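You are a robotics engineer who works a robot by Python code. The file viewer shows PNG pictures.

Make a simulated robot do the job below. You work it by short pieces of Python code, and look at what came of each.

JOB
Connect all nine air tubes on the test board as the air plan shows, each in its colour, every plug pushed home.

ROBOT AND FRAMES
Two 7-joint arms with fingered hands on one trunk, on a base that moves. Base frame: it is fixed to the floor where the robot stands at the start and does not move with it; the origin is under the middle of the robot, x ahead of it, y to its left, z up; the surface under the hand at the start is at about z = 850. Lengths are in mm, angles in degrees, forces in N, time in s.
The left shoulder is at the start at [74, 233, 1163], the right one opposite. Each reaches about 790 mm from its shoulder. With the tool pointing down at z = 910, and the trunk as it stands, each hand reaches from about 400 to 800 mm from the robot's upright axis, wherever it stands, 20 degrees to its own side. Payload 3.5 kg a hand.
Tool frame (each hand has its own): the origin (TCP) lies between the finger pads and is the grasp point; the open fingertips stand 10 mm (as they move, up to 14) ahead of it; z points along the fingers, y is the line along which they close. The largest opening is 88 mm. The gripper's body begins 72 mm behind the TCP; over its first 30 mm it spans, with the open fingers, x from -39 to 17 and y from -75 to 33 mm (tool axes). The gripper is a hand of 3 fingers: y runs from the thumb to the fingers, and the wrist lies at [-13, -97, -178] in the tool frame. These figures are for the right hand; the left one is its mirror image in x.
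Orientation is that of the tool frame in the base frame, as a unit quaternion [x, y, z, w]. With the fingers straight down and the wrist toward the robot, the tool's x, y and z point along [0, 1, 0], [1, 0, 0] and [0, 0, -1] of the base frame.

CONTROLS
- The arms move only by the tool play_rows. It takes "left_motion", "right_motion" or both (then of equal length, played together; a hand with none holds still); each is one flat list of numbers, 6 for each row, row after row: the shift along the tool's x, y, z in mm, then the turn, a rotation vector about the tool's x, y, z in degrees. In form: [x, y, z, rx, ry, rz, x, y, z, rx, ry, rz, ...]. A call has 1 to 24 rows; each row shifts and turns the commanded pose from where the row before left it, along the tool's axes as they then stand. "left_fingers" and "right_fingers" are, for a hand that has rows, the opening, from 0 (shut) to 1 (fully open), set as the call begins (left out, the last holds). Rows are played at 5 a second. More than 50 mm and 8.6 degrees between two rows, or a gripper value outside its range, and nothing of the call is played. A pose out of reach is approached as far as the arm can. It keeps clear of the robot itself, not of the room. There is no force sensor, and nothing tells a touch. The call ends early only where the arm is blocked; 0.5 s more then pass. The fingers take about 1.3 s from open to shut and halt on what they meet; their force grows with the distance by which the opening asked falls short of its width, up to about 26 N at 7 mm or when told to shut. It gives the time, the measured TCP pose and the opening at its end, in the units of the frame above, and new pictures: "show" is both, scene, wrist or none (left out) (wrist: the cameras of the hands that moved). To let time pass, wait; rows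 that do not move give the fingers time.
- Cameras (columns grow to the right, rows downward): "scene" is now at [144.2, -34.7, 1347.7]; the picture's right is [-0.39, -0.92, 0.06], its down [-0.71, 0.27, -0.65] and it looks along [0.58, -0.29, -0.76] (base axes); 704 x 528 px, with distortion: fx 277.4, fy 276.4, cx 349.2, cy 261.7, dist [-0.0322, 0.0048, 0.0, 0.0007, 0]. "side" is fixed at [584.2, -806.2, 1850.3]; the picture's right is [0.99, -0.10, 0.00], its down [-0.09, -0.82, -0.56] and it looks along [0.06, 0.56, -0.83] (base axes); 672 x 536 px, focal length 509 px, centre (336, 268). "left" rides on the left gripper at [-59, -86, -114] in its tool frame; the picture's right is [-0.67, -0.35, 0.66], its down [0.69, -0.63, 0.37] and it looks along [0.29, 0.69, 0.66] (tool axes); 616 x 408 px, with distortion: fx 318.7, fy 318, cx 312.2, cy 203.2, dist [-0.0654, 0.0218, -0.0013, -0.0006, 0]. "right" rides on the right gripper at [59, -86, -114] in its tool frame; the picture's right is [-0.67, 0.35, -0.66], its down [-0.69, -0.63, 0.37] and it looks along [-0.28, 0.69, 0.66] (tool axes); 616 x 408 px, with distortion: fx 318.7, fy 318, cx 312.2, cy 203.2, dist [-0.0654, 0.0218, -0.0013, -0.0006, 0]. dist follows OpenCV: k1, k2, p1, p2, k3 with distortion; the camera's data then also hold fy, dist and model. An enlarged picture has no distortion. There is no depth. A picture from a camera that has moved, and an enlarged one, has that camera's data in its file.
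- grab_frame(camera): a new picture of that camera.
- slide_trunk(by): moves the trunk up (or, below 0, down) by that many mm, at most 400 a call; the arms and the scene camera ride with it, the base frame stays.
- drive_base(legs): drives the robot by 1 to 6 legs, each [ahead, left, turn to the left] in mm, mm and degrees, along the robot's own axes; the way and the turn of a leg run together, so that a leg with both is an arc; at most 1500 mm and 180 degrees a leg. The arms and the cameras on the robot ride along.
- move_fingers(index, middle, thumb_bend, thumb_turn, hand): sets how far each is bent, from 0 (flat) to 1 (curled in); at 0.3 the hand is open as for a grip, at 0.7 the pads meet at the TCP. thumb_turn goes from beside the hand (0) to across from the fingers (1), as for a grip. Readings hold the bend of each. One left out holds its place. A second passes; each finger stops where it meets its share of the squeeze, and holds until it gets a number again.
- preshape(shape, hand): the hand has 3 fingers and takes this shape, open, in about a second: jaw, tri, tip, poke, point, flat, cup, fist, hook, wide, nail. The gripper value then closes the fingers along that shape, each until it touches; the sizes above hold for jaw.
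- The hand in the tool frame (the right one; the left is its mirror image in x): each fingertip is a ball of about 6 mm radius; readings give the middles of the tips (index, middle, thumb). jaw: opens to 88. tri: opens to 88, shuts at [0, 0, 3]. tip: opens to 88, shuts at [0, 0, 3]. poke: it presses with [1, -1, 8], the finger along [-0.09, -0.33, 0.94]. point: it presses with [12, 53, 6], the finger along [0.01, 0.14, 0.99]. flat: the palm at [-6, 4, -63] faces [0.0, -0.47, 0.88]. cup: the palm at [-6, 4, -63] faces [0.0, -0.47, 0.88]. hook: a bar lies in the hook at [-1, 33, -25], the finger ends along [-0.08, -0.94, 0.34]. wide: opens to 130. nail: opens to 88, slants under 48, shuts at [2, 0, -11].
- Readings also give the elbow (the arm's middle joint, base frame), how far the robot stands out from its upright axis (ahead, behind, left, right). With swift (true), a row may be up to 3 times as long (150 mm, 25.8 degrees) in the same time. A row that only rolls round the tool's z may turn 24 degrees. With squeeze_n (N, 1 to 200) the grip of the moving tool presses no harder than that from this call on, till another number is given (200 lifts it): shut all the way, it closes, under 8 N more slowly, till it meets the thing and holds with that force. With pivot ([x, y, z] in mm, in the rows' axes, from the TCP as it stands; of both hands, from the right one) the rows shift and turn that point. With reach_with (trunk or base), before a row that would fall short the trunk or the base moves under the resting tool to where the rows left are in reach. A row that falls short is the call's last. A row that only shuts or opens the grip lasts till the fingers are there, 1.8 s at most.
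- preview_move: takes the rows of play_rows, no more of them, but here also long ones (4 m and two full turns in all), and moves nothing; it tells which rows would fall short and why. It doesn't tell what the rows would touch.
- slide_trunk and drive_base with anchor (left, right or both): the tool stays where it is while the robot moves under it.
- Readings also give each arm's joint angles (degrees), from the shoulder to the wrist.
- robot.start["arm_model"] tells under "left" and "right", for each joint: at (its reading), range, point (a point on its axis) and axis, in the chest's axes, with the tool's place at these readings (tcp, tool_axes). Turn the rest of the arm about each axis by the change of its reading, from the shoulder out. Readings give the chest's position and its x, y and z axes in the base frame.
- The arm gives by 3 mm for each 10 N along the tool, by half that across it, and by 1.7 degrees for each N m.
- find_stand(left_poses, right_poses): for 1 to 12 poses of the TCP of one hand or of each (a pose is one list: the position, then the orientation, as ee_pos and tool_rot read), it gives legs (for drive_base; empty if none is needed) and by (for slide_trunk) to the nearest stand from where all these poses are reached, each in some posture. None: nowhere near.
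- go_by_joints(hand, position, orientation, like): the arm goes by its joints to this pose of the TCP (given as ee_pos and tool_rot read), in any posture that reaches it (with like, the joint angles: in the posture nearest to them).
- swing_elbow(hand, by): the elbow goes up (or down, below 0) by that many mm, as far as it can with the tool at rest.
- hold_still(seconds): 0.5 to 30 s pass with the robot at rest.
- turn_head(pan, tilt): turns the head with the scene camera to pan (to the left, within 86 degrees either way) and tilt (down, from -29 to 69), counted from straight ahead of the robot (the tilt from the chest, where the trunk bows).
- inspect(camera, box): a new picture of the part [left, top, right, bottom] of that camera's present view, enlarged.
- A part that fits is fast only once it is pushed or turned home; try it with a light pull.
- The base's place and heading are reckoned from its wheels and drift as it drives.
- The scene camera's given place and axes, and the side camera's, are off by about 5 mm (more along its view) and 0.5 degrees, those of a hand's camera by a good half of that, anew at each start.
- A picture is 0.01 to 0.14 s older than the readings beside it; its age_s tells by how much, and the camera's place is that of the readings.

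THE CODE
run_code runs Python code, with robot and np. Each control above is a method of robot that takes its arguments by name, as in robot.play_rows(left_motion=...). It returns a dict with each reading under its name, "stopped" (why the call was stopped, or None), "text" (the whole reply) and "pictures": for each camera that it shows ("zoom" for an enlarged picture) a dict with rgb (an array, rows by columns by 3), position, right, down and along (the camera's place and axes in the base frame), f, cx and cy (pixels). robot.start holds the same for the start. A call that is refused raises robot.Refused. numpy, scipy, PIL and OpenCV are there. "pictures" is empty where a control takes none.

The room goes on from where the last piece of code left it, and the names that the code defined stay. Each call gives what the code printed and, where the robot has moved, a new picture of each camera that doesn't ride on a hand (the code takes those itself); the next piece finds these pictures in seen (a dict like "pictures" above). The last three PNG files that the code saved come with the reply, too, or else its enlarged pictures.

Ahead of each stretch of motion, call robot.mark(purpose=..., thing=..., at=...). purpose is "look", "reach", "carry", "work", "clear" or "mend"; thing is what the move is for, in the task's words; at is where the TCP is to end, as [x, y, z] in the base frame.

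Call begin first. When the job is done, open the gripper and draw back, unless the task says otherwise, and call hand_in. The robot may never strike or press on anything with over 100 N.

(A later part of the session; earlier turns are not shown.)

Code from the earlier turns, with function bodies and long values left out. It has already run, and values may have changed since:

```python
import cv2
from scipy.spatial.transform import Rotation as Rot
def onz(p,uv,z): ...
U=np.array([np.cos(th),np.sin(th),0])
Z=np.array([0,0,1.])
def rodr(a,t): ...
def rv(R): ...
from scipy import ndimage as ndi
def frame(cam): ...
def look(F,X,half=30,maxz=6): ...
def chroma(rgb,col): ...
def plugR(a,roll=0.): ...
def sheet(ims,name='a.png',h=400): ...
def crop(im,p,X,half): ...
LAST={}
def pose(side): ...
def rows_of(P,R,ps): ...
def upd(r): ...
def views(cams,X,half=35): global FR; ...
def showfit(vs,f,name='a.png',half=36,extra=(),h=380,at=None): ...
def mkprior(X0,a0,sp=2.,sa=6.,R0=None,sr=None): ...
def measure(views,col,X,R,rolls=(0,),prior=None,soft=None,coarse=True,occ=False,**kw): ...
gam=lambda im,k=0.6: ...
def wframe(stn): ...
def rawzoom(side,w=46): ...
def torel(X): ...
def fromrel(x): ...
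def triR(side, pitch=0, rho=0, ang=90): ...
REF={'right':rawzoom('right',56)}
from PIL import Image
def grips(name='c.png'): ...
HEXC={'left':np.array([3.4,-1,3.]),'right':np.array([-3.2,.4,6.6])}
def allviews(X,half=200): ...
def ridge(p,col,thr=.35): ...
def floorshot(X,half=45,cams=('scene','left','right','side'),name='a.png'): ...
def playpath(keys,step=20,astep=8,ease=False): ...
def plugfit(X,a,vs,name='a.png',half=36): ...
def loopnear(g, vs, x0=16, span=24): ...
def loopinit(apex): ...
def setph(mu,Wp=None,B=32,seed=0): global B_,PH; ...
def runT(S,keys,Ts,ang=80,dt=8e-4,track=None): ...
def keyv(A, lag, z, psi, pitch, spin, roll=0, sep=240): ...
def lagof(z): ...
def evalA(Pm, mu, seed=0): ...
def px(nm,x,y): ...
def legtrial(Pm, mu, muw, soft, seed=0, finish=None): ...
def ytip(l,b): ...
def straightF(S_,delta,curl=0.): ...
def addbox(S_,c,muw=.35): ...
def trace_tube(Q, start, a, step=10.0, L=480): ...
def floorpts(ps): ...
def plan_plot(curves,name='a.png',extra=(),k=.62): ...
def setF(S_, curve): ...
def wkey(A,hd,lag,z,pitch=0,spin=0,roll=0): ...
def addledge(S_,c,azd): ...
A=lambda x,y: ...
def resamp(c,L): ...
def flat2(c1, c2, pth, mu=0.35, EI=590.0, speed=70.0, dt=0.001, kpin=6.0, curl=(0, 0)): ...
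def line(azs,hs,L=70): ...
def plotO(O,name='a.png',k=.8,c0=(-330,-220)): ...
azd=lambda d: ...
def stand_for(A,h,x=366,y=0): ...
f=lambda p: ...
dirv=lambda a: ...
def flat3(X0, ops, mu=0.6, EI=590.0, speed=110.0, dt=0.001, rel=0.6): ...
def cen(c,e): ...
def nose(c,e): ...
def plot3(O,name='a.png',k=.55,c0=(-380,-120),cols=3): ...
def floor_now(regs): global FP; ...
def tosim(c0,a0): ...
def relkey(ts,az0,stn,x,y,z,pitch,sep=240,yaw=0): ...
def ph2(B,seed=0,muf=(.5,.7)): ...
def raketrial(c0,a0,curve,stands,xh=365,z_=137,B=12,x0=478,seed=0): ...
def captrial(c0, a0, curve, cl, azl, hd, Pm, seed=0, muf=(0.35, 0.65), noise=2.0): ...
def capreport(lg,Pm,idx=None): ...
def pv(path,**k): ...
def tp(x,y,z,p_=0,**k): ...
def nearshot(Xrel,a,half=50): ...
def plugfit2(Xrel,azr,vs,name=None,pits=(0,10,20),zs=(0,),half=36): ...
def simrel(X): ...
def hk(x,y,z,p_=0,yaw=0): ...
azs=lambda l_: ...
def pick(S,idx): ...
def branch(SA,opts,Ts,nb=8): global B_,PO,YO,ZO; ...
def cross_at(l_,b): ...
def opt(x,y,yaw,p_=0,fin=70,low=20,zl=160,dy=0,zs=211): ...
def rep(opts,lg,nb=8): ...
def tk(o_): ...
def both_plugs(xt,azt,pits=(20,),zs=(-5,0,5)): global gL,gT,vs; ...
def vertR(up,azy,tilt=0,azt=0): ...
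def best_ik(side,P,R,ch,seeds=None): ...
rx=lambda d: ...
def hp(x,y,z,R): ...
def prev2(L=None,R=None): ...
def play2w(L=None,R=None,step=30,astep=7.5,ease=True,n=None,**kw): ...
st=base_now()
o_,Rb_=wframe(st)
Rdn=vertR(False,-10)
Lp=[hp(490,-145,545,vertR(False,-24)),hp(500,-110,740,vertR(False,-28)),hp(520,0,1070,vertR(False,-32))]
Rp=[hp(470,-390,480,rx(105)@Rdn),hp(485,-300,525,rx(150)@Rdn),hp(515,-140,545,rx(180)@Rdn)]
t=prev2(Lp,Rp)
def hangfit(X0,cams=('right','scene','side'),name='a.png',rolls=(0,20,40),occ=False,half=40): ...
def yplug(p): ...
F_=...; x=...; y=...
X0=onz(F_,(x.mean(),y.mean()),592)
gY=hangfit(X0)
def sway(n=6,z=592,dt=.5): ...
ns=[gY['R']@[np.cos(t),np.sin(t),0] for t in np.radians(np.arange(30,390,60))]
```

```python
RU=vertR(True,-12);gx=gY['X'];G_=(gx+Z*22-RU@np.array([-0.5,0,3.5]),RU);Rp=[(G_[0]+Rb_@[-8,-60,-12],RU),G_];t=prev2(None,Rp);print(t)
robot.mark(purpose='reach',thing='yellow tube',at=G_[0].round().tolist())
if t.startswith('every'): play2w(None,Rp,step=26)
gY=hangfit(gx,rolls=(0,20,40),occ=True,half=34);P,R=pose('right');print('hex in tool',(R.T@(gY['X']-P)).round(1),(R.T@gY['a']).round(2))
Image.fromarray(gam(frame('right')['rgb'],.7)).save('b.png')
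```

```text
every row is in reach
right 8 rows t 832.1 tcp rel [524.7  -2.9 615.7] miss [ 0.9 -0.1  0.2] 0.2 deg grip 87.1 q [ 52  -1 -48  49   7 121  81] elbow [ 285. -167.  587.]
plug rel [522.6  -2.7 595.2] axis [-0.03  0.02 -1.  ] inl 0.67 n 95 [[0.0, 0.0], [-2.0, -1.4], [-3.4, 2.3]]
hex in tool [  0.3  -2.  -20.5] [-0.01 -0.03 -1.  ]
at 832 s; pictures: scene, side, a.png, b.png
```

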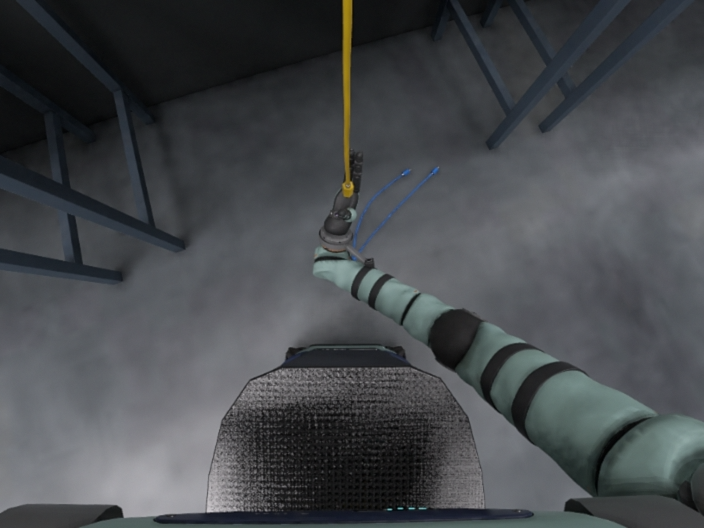

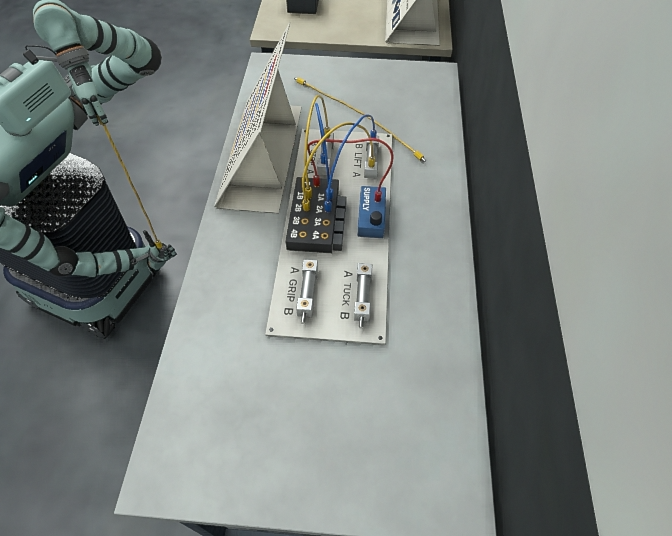

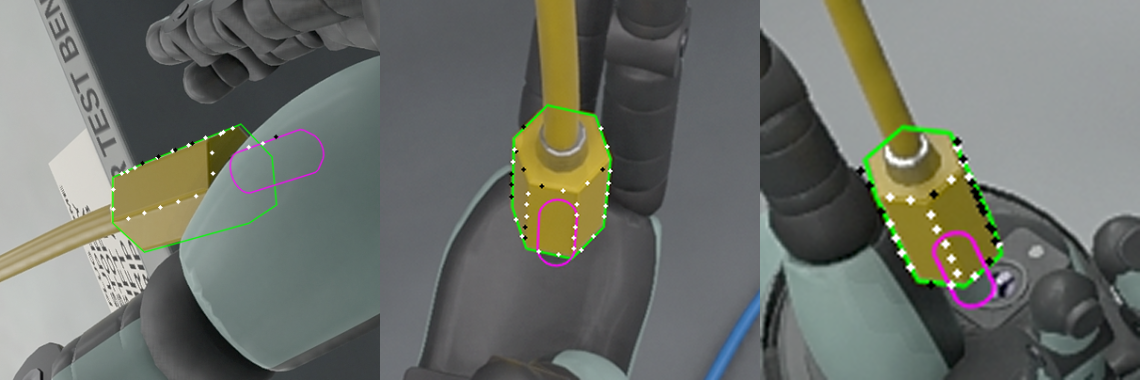

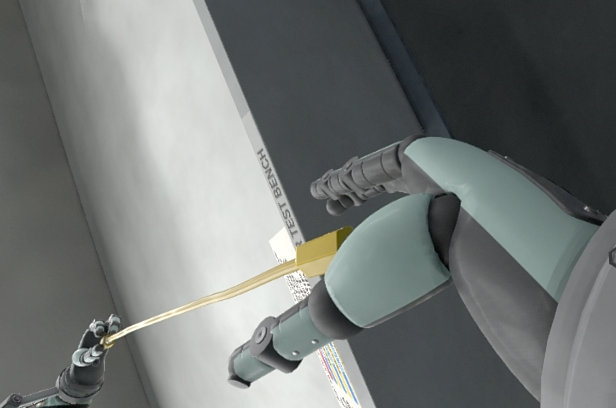

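```python
r=upd(robot.play_rows(right_motion=[0,-1.5,-1,0,0,0]+[0]*6*5,right_fingers=0.16,squeeze_n=12));print(LAST['right_grip_width'],LAST['right_bend'],LAST['right_fingertips'])
def handshot(side,name='a.png',half=34,cams=('scene','side')):
    P,R=pose(side);X=P+R@[0,0,-8];vs=views([side]+list(cams),X,half);sheet([crop(gam(p['rgb'],.6),p,X,half) for p in vs],name,420)
handshot('right')
```

```text
15.2 [0.66, 0.66, 0.63, 1.0] [[6.6, 10.9, 2.8], [-6.8, 10.5, 3.5], [-0.2, -11.5, 2.6]]
at 834 s; pictures: scene, side, a.png
```

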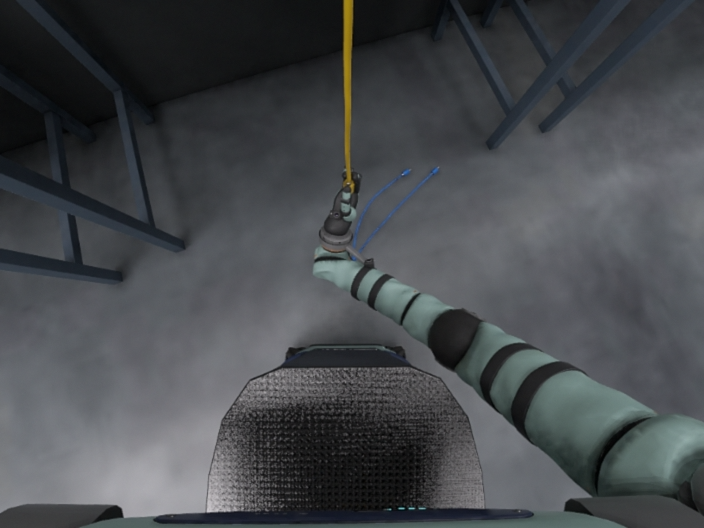

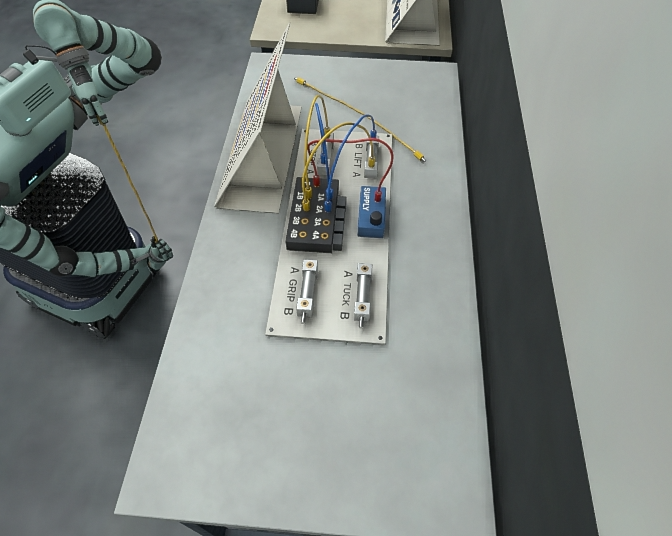

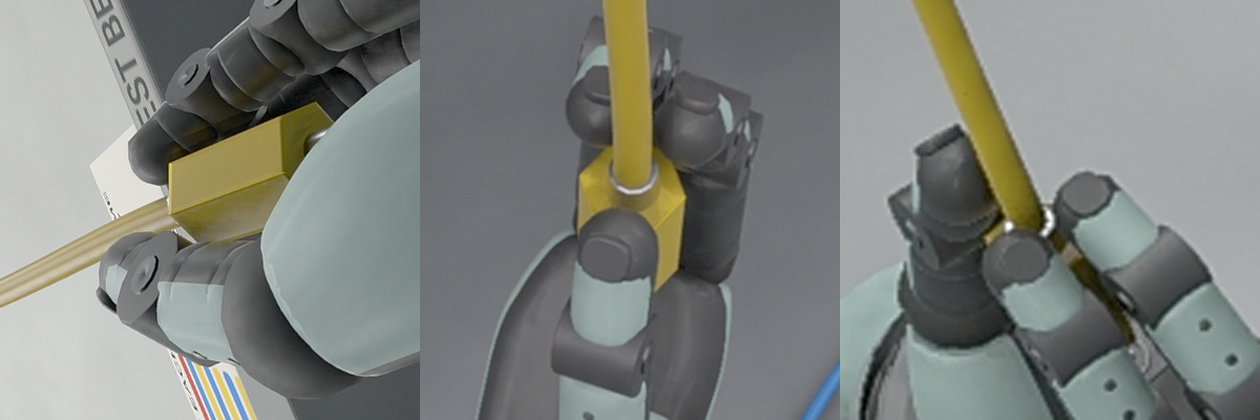

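```python
r=upd(robot.play_rows(right_motion=[0,0,1.5,0,0,0]+[0]*6*4,right_fingers=0.0,squeeze_n=12));print(LAST['right_grip_width'],LAST['right_bend'],LAST['right_fingertips'])
handshot('right')
```

```text
0.2 [0.69, 0.7, 0.7, 1.0] [[7.4, 1.6, 4.0], [-7.5, 3.7, 4.3], [-0.7, -8.9, 3.1]]
at 836 s; pictures: scene, side, a.png
```

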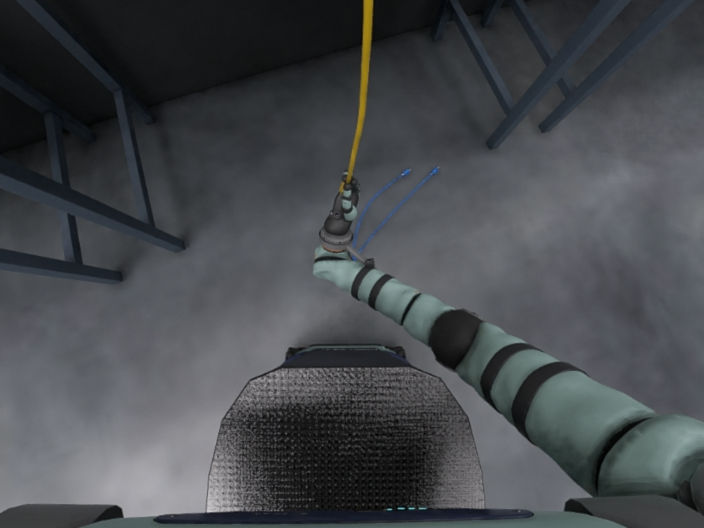

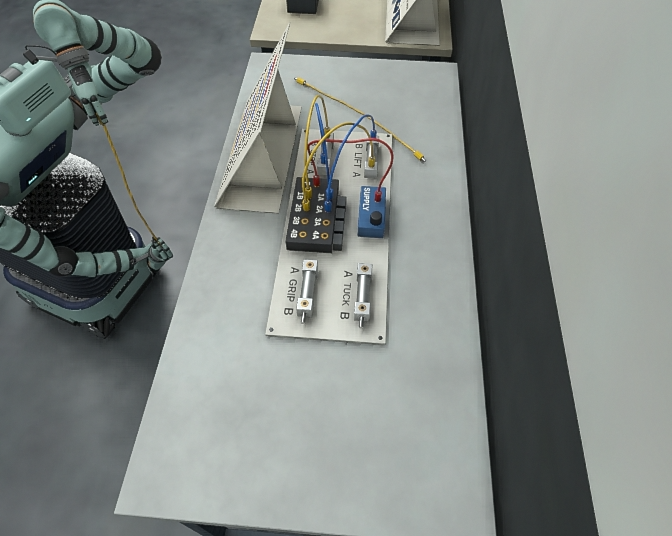

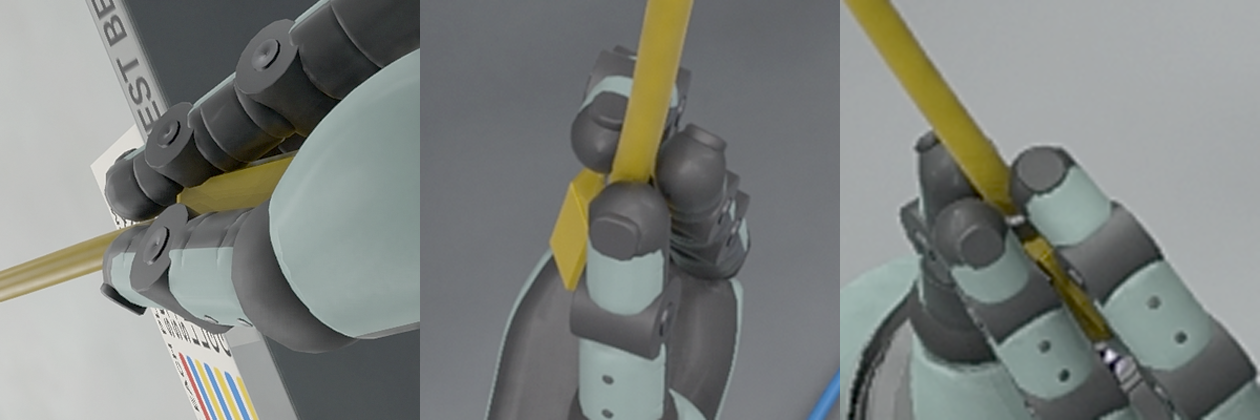

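```python
LP=dict(sep=228,rho={'left':22,'right':2},ang={'left':80,'right':95},dp={'left':0,'right':0},dz={'left':0,'right':0})
def tp(x,y,z,p_=0,yaw=0,stn=None,sep=None,tilt=0):
    o2,R2=wframe(st if stn is None else stn);out={};Q_=rodr(Z,np.radians(yaw))@rodr(np.array([1.,0,0]),np.radians(tilt))
    for s_,sg in (('left',1),('right',-1)):
        R=R2@Q_@triR(s_,p_+LP['dp'][s_],LP['rho'][s_],LP['ang'][s_]);out[s_]=(o2+R2@(np.array([x,y,z+LP['dz'][s_]])+Q_@[0,sg*(sep or LP['sep'])/2,0])-R@np.array([0,0,3.]),R)
    return out
REF['right']=rawzoom('right',56)
RD=vertR(False,8);E1=tp(450,0,420,5);E2=tp(420,0,240,5)
Lp=[hp(520,20,1000,vertR(False,-30)),hp(505,70,850,vertR(False,-27)),hp(485,105,660,Rb_@triR('left',2,24,85)),E1['left'],E2['left']]
Rp=[hp(510,-80,615,rx(150)@RD),hp(495,-170,590,rx(98)@RD),hp(475,-165,540,rx(45)@RD),E1['right'],E2['right']]
print(prev2(Lp,Rp));print([round(float(np.linalg.norm(a[0]-b[0]))) for a,b in zip(Lp,Rp)])
```

```text
every row is in reach
[404, 359, 298, 228, 228]
at 836 s; pictures: scene, side, 3069_zoom.png
```

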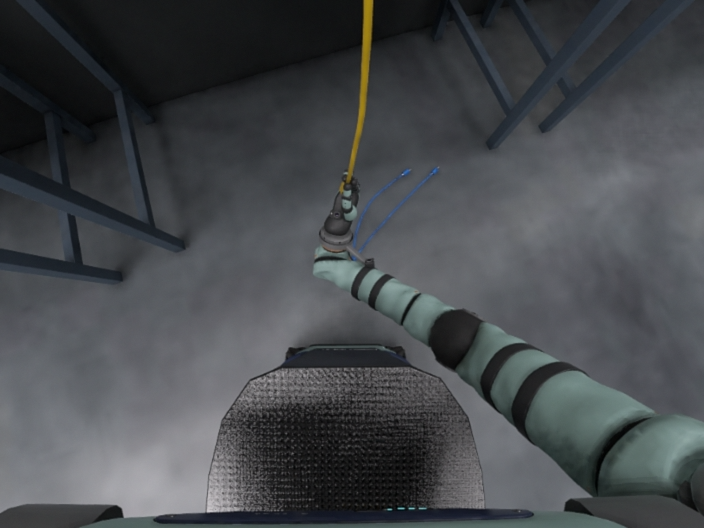

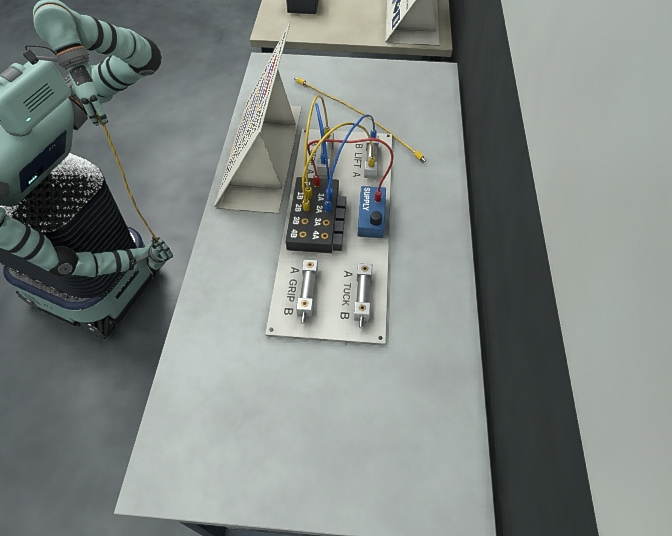

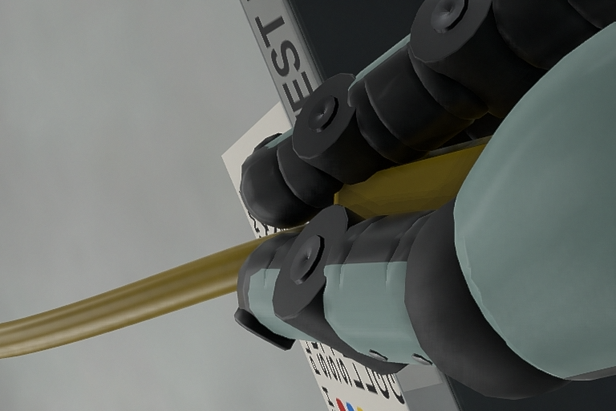

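```python
from scipy.spatial.transform import RotationSpline
from scipy.interpolate import PchipInterpolator
def syncps(W,step=36,astep=7.):
    K_={s_:[pose(s_)]+list(w) for s_,w in W.items()};n=len(next(iter(K_.values())))
    c=np.array([max(max(np.linalg.norm(k[i+1][0]-k[i][0])/step,np.degrees(np.linalg.norm(rv(k[i][1].T@k[i+1][1])))/astep,1e-3) for k in K_.values()) for i in range(n-1)]);t=np.r_[0,np.cumsum(c)];N=int(np.ceil(t[-1]*1.12))+2
    v=np.ones(N);v[[0,-1]]=.35
    if N>5: v[[1,-2]]=.75
    s=np.cumsum(v)/v.sum()*t[-1];s[-1]=t[-1];out={}
    from scipy.spatial.transform import Slerp
    for s_,k in K_.items():
        Pf=PchipInterpolator(t,np.array([g[0] for g in k]))(s) if n>2 else np.array([k[0][0]+(k[1][0]-k[0][0])*x/t[-1] for x in s]);Rf=Slerp(t,Rot.from_matrix(np.array([g[1] for g in k])))(s).as_matrix();out[s_]=list(zip(Pf,Rf))
    return out
def playps(PS,**kw):
    N=len(next(iter(PS.values())));RW={s_:rows_of(*pose(s_),PS[s_]) for s_ in PS};k=int(np.ceil(N/24));sz=int(np.ceil(N/k))
    for s_ in PS: a=np.array(RW[s_]).reshape(-1,6);assert np.linalg.norm(a[:,:3],axis=1).max()<50 and np.linalg.norm(a[:,3:],axis=1).max()<8.6
    for i in range(0,N,sz):
        r=upd(robot.play_rows(**{s_+'_motion':RW[s_][6*i:6*(i+sz)] for s_ in PS},**(kw if i==0 else {})));j=min(i+sz,N)-1
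        if r.get('stopped') or max(np.linalg.norm(pose(s_)[0]-PS[s_][j][0]) for s_ in PS)>10: print('SHORT',r.get('stopped'),[l for l in r['text'].split('\n') if 'reach' in l or 'stop' in l or 'short' in l]);break
    for s_ in PS: print(s_,N,'rows t',LAST['time_s'],'tcp rel',torel(pose(s_)[0]).round(1),'miss',(pose(s_)[0]-PS[s_][-1][0]).round(1),'%.1f deg'%np.degrees(np.linalg.norm(rv(pose(s_)[1].T@PS[s_][-1][1]))),'grip',LAST[s_+'_grip_width'],'q',np.round(LAST[s_+'_joint angles']).astype(int),'elbow',torel(LAST[s_+'_elbow']).round())
    return r
def go(L=None,R=None,step=36,astep=7.,**kw):
    t=prev2(L,R)
    if not t.startswith('every'): print('NOT PLAYED',t);return None
    return playps(syncps({s_:w for s_,w in (('left',L),('right',R)) if w},step,astep),**kw)
def gok(keys,**kw): return go([k['left'] for k in keys],[k['right'] for k in keys],**kw)
PS=syncps({'left':Lp,'right':Rp},40,7.5);print(len(PS['left']),max(np.linalg.norm(a[0]-b[0]) for a,b in zip(PS['left'],PS['right'])),np.linalg.norm(pose('left')[0]-pose('right')[0]))
robot.mark(purpose='mend',thing='blue tube on the floor',at=fromrel([420,0,240]).round().tolist())
playps(PS);HEXC['right']=np.array([-0.3,-0.3,3.5])
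import re as _re
vs=allviews(fromrel([420,0,120]),220);Image.fromarray(np.hstack([gam(vs[0]['rgb'],.7),gam(vs[1]['rgb'],.7)])).save('a.png');grips('c.png')
```

```text
35 454.09061350423343 458.92929738686325
left 35 rows t 844.7 tcp rel [420.3 111.4 241.6] miss [-1.3 -2.9 -1.3] 0.4 deg grip 4.7 q [ 27  28 -44  82  10 -28  47] elbow [182. 356. 583.]
right 35 rows t 844.7 tcp rel [ 419.1 -118.   245.7] miss [-2.9 -3.3  2.7] 0.3 deg grip 0.2 q [ 33  26 -56  85  -2 -67  94] elbow [ 208. -334.  577.]
left 4.7 [0.66, 0.68, 0.7, 1.0] [[-5.9, 9.7, 2.2], [8.6, 8.7, 2.1], [1.2, -7.9, 3.6]]
right 0.2 [0.72, 0.68, 0.7, 1.0] [[7.9, -0.9, 2.1], [-9.4, 5.3, 6.5], [-1.6, -0.9, 3.0]]
at 845 s; pictures: scene, side, a.png, c.png
```

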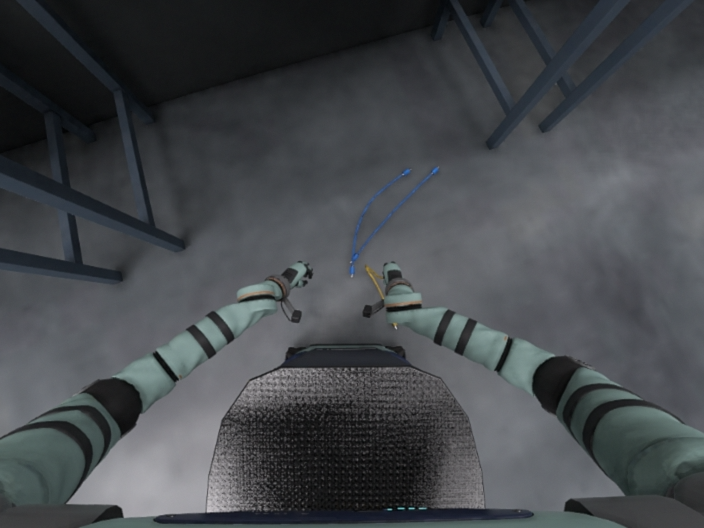

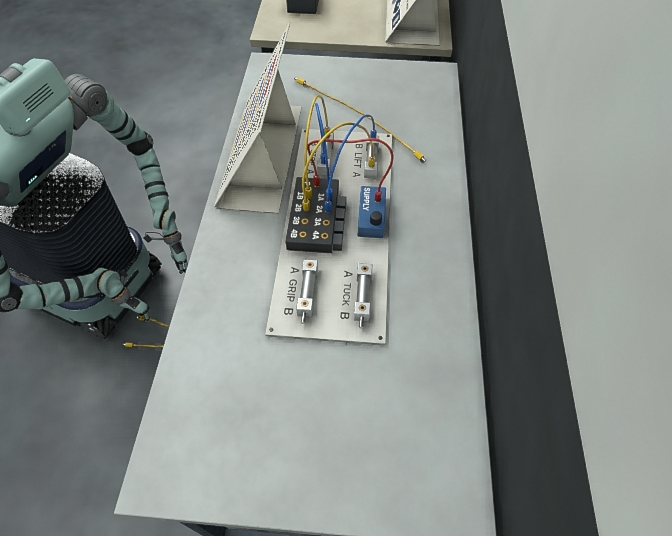

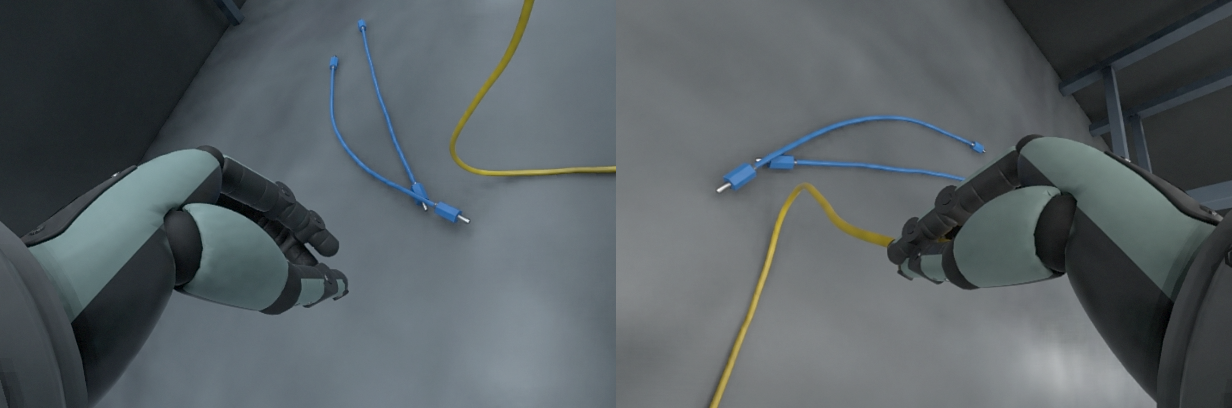

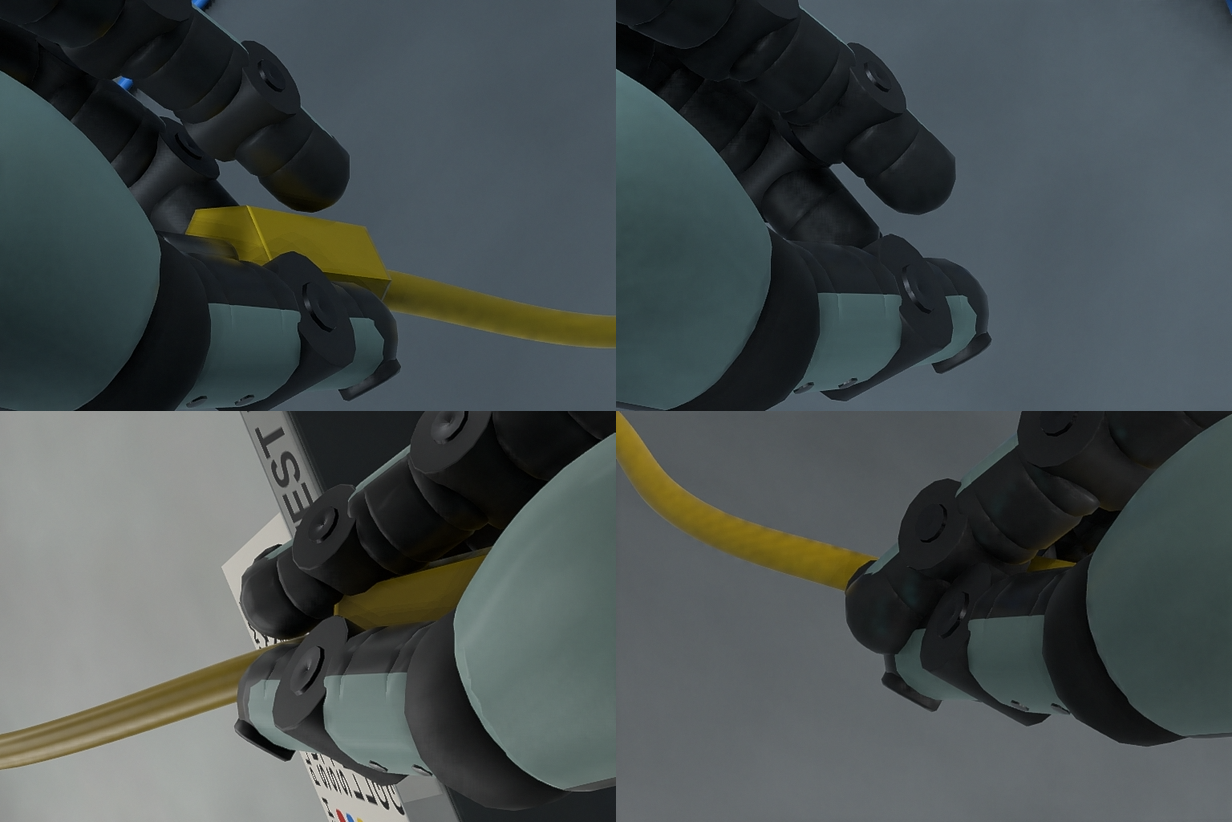

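```python
P,R=pose('right');X=P+R@[0,0,-10];vs=[p for p in (look(frame(c),X,40) for c in ('right','left','scene','side')) if p is not None];sheet([crop(gam(p['rgb'],.55),p,X,40) for p in vs],'a.png',480);print([p['cam'] for p in vs])
p=look(frame('scene'),fromrel([400,-110,5]),220);Image.fromarray(gam(p['rgb'],.7)).save('b.png')
```

```text
['right', 'scene', 'side']
at 845 s; pictures: a.png, b.png
```

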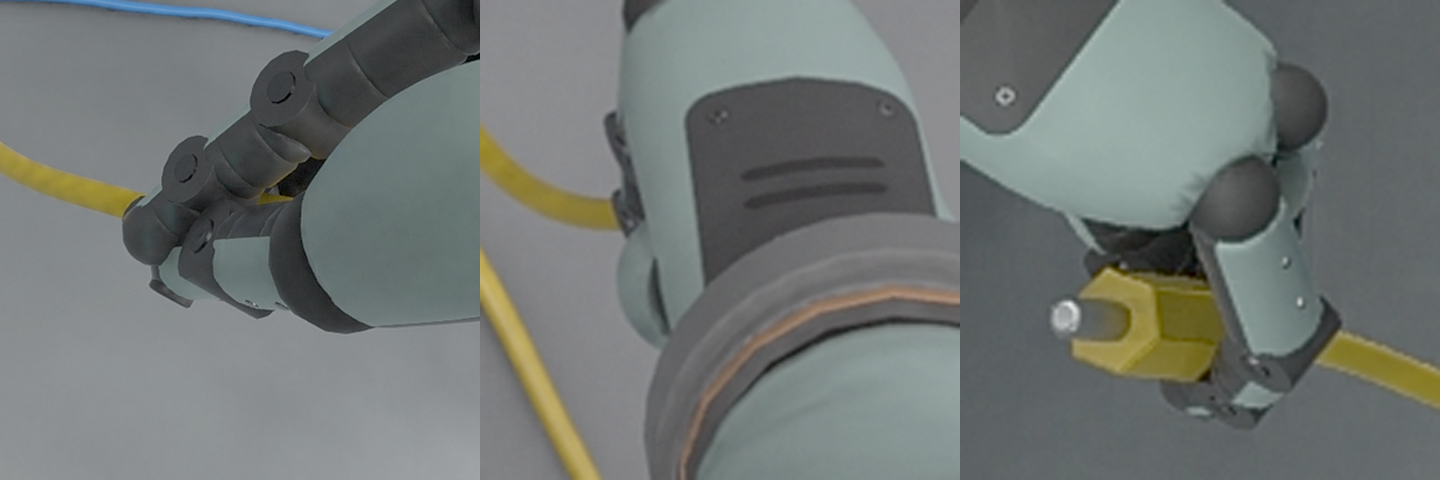

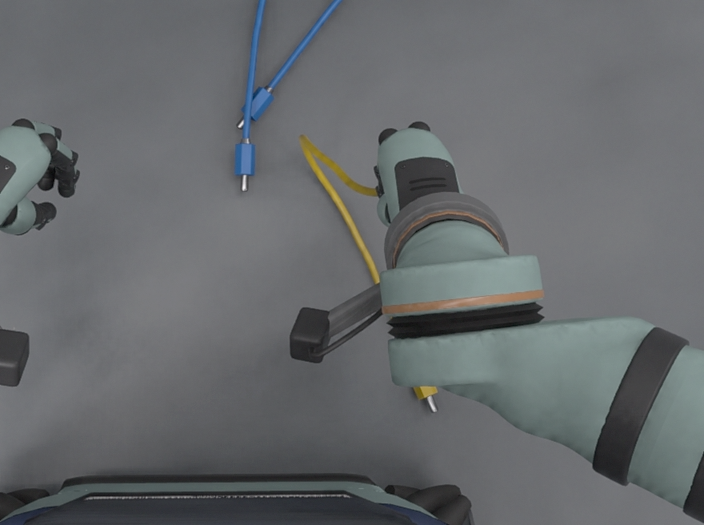

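```python
REF['right']=rawzoom('right',56);LD=vertR(False,-8)
Rp=[hp(425,-125,400,vertR(False,8)),hp(420,-135,490,vertR(False,15)),hp(430,-130,545,vertR(False,20))];Lp=[hp(450,230,310,rx(-20)@LD),hp(470,350,410,rx(-62)@LD),hp(470,385,465,rx(-92)@LD)]
Rp2=[hp(490,-100,740,vertR(False,27)),hp(520,-35,1055,vertR(False,32))];Lp2=[hp(485,300,525,rx(-148)@LD),hp(515,140,545,rx(-180)@LD)]
print(prev2(Lp+Lp2,Rp+Rp2));robot.mark(purpose='mend',thing='yellow tube',at=Rp2[-1][0].round().tolist())
r=go(Lp+Lp2,Rp+Rp2,step=32,astep=7.5)
if r: upd(robot.preshape(shape='tri',hand='left'));grips('c.png')
```

```text
right hand would fall short: row 3, 4, 5 (row 3: joint 4 at its end (1 is at the shoulder); short by 11.0 mm and 1.0 degrees; another posture of the arm reaches the last pose; with reach_with the robot looks for a place from which the rows are in reach)
NOT PLAYED right hand would fall short: row 3, 4, 5 (row 3: joint 4 at its end (1 is at the shoulder); short by 11.0 mm and 1.0 degrees; another posture of the arm reaches the last pose; with reach_with the robot looks for a place from which the rows are in reach)
at 845 s; pictures: scene, side, 3092_zoom.png
```

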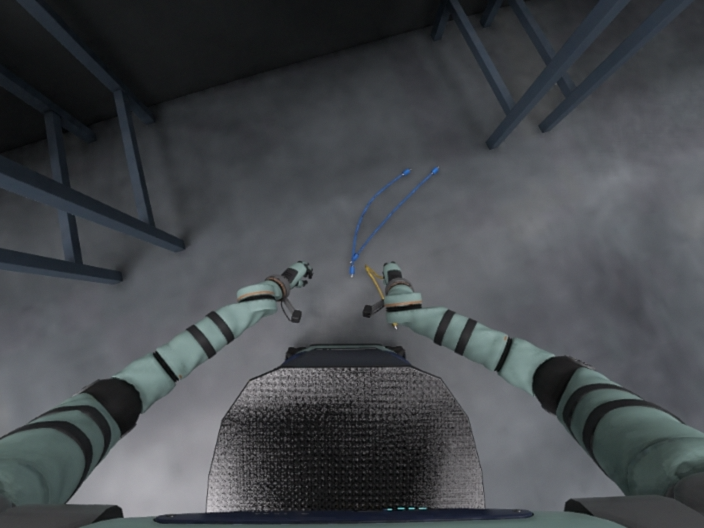

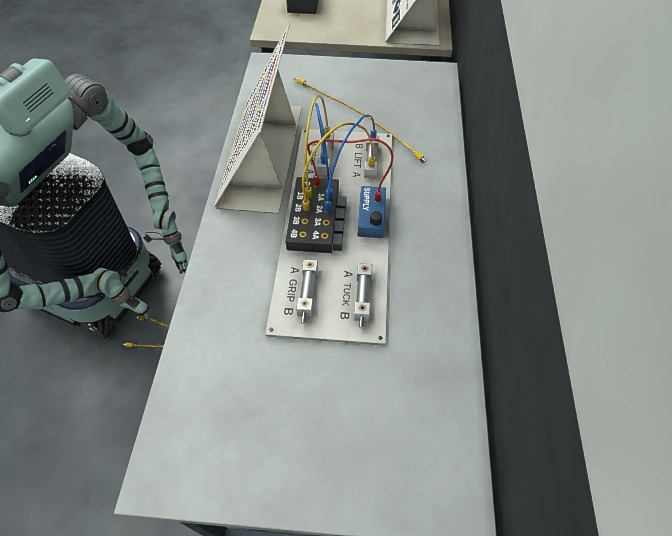

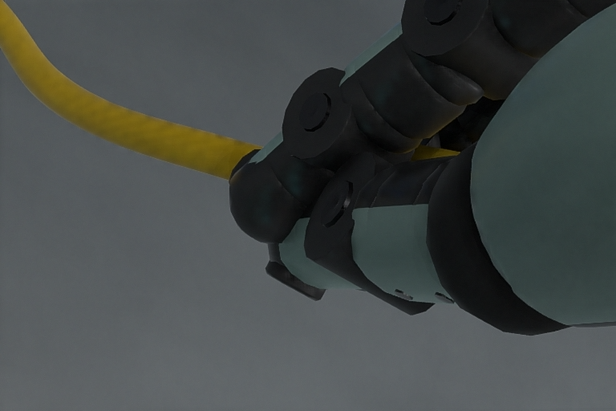

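```python
Rp=[hp(455,-140,390,vertR(False,8)),hp(495,-140,480,vertR(False,17)),hp(520,-125,550,vertR(False,24))];Rp2=[hp(555,-60,760,vertR(False,30)),hp(535,-25,1055,vertR(False,34))]
r=go(Lp+Lp2,Rp+Rp2,step=32,astep=7.5)
if r: upd(robot.preshape(shape='tri',hand='left'));grips('c.png')
```

```text
left 37 rows t 854.8 tcp rel [517.2 140.9 543. ] miss [ 2.4 -0.1  1. ] 0.5 deg grip 4.7 q [ 50  13 -59  43   8 139  86] elbow [287. 252. 584.]
right 37 rows t 854.8 tcp rel [ 539.7  -23.9 1056.8] miss [ 4.7 -1.1 -1.2] 0.3 deg grip 0.2 q [ 144   50  -45   88  141 -133   90] elbow [ 441. -297. 1040.]
left 41.6 [0.48, 0.48, 0.53, 1.0] [[-7.0, 30.3, 4.4], [8.0, 29.8, 3.3], [0.2, -28.5, 3.3]]
right 0.2 [0.71, 0.7, 0.7, 1.0] [[7.9, -0.9, 2.1], [-9.0, 4.0, 5.6], [0.0, -1.2, 2.8]]
at 857 s; pictures: scene, side, c.png
```

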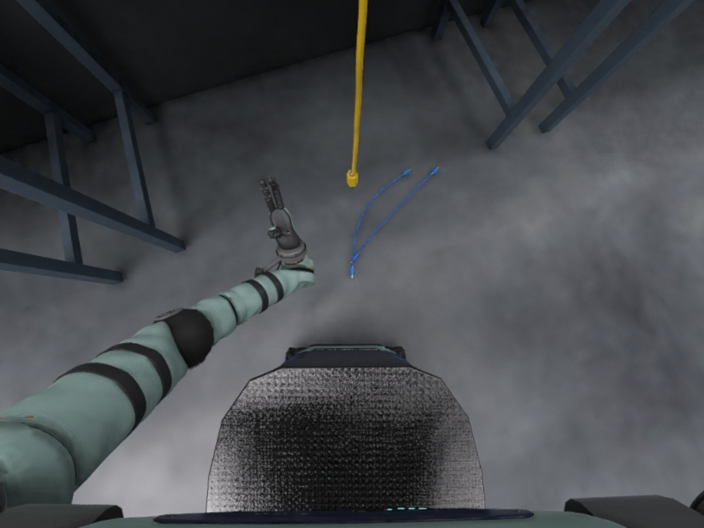

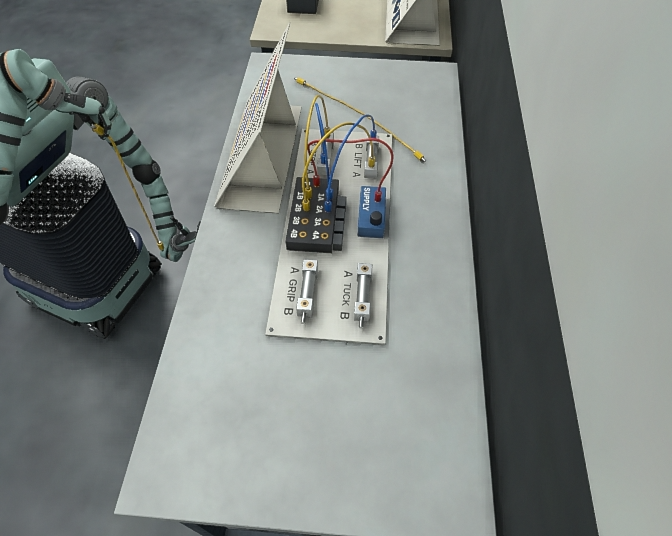

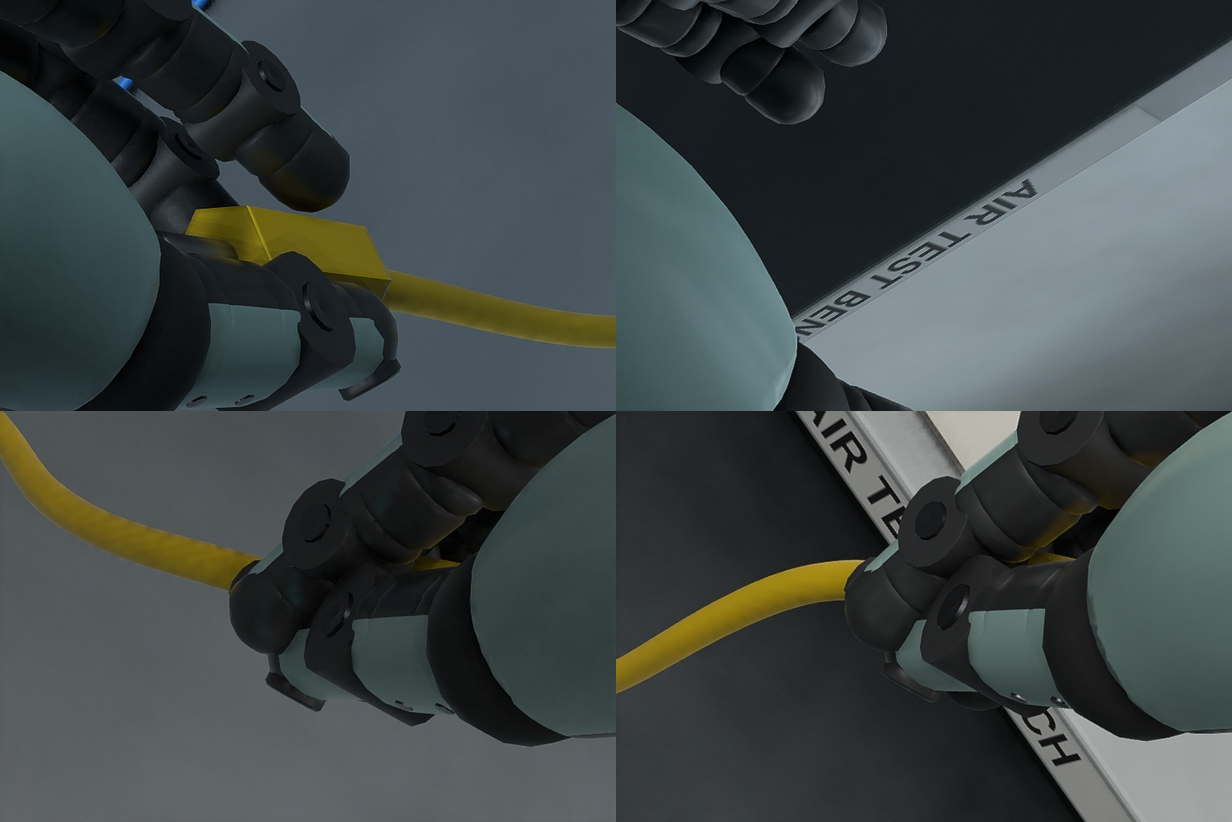

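```python
upd(robot.hold_still(seconds=1.0))
P,R=pose('right');X=P+R@[0,0,-10];vs=[p for p in (look(frame(c),X,40) for c in ('left','side')) if p is not None];sheet([crop(gam(p['rgb'],.55),p,X,40) for p in vs],'b.png',480);print([p['cam'] for p in vs],LAST['right_fingertips'])
F_=frame('scene');d=yplug(F_);d[:150]=0;y,x=np.nonzero(d>d.max()*.8);X0=onz(F_,(x.mean(),y.mean()),608);gY=hangfit(X0,cams=('left','scene','side'))
ns=[gY['R']@[np.cos(t),np.sin(t),0] for t in np.radians(np.arange(30,390,60))];print([round(float(azd((n@Rb_)[:2]))) for n in ns])
```

```text
['left', 'side'] [[7.9, -0.9, 2.1], [-9.1, 3.2, 5.0], [0.0, -1.2, 2.8]]
plug rel [550.7  -0.8 605.8] axis [-0.02  0.01 -1.  ] inl 0.78 n 102 [[0.0, 0.0], [-0.5, 2.6], [-5.7, 4.2]]
[116, 56, -4, -64, -124, 176]
at 860 s; pictures: scene, side, b.png, a.png
```

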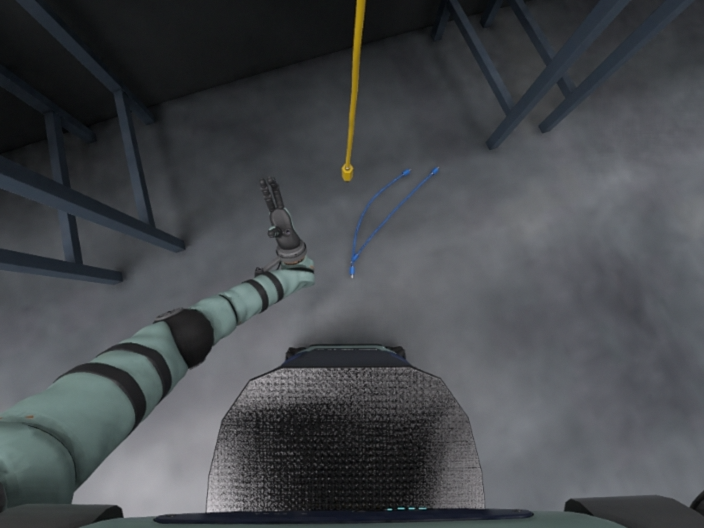

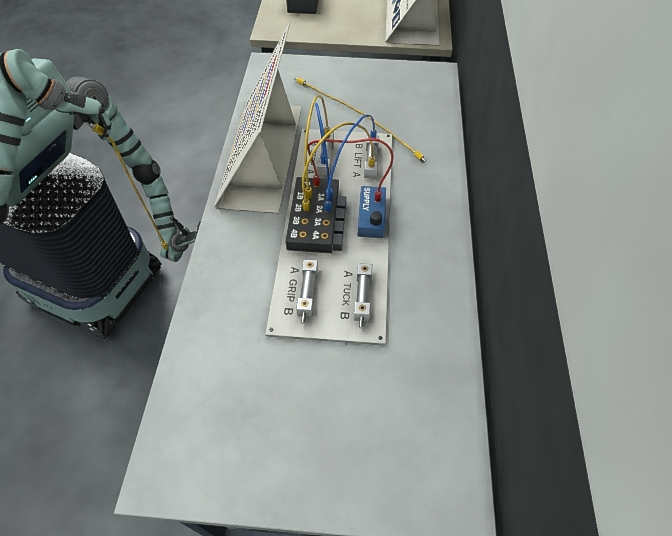

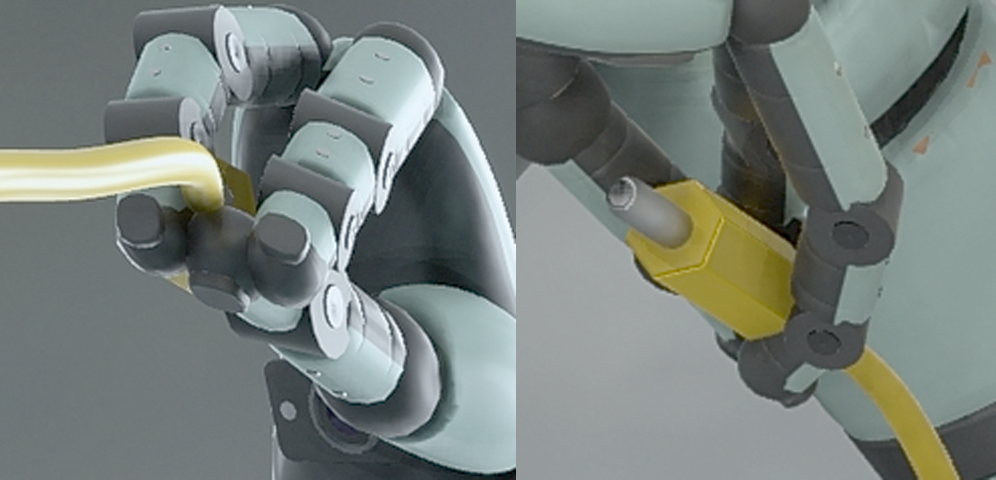

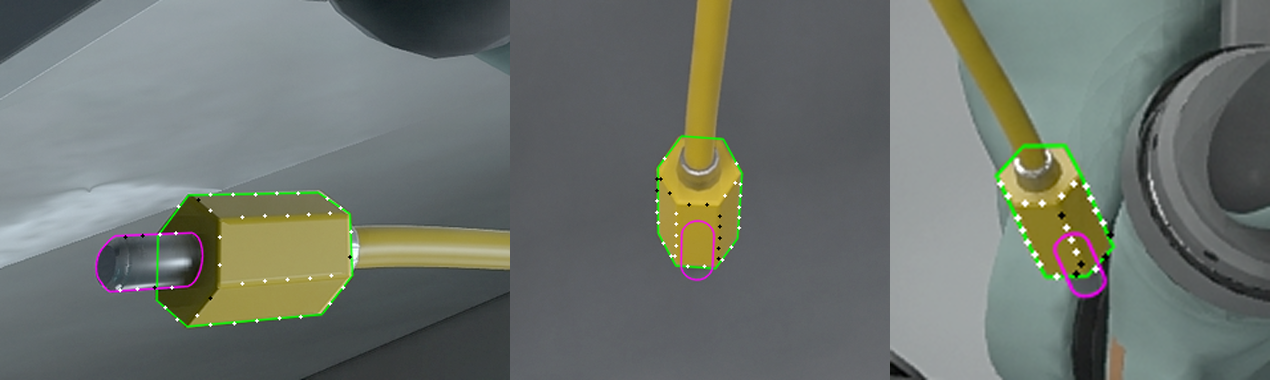

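```python
LU=vertR(True,12);gx=gY['X'];G_=(gx+Z*22.5-LU@np.array([0,0,3.5]),LU);robot.mark(purpose='reach',thing='yellow tube',at=G_[0].round().tolist())
r=go([(G_[0]+Rb_@[-8,60,-12],LU),G_],None,step=26)
gY=hangfit(gx,cams=('left','scene','side'),occ=True,half=34);P,R=pose('left');hx=R.T@(gY['X']-P);print('hex in tool',hx.round(1),(R.T@gY['a']).round(2))
```

```text
left 10 rows t 862.5 tcp rel [549.6  -1.7 624.4] miss [-1.4 -0.4 -0.4] 0.6 deg grip 86.7 q [ 62  -1 -59  43  17 128  76] elbow [319. 168. 611.]
plug rel [540.8  -2.6 613.8] axis [ 0.01 -0.06 -1.  ] inl 0.65 n 83 [[0.0, 0.0], [4.9, 0.1], [-14.6, 4.5]]
hex in tool [ -1.1  -8.8 -10.6] [ 0.05  0.01 -1.  ]
at 865 s; pictures: scene, side, a.png
```

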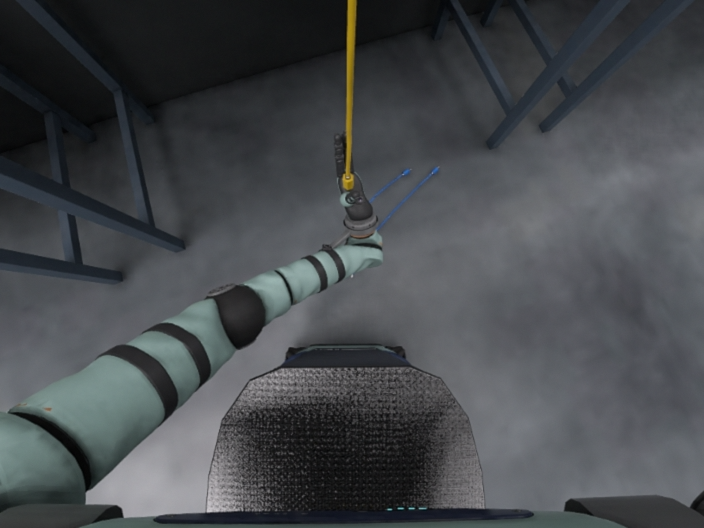

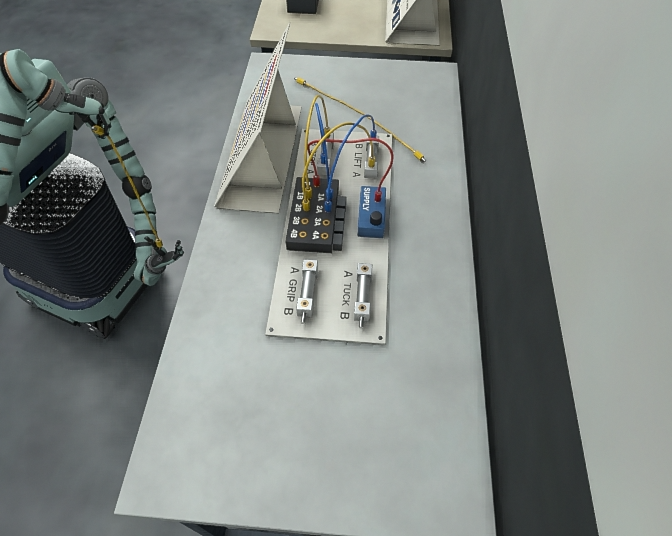

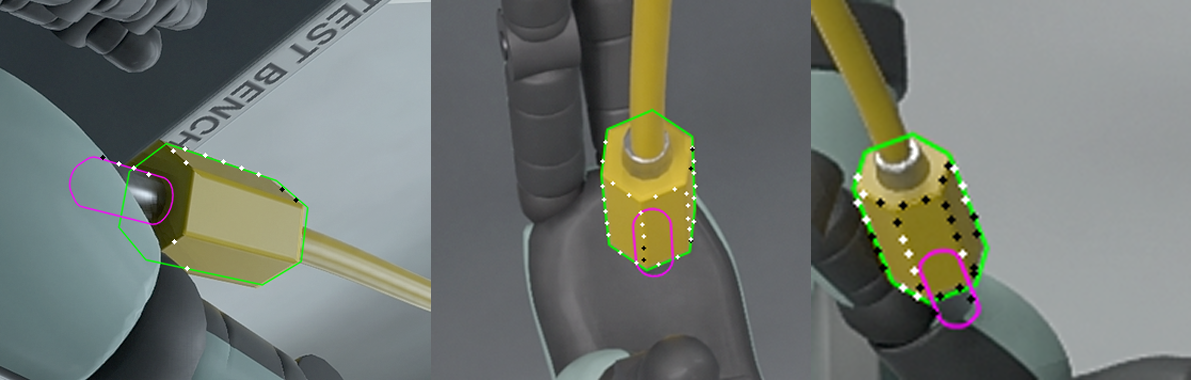

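```python
upd(robot.hold_still(seconds=1.5))
P,R=pose('right');X=P+R@[0,0,-10];vs=[p for p in (look(frame(c),X,40) for c in ('left','side','right')) if p is not None];sheet([crop(gam(p['rgb'],.55),p,X,40) for p in vs],'b.png',440);print(LAST['right_fingertips'],torel(P))
gY=hangfit(gY['X'],cams=('left','scene','side'),occ=True,half=34);P,R=pose('left');hx=R.T@(gY['X']-P);print('hex in tool',hx.round(1),(R.T@gY['a']).round(2))
```

```text
[[6.8, -2.9, 2.5], [-5.1, 3.4, 4.8], [-0.2, -0.5, 2.7]] [ 539.76  -24.48 1056.8 ]
plug rel [526.9   1.  622.2] axis [-0.08 -0.01 -1.  ] inl 0.55 n 67 [[0.0, 0.0], [1.7, -1.0], [-6.2, 2.7]]
hex in tool [ -7.3 -21.6  -2.2] [-0.01 -0.07 -1.  ]
at 868 s; pictures: scene, side, b.png, a.png
```

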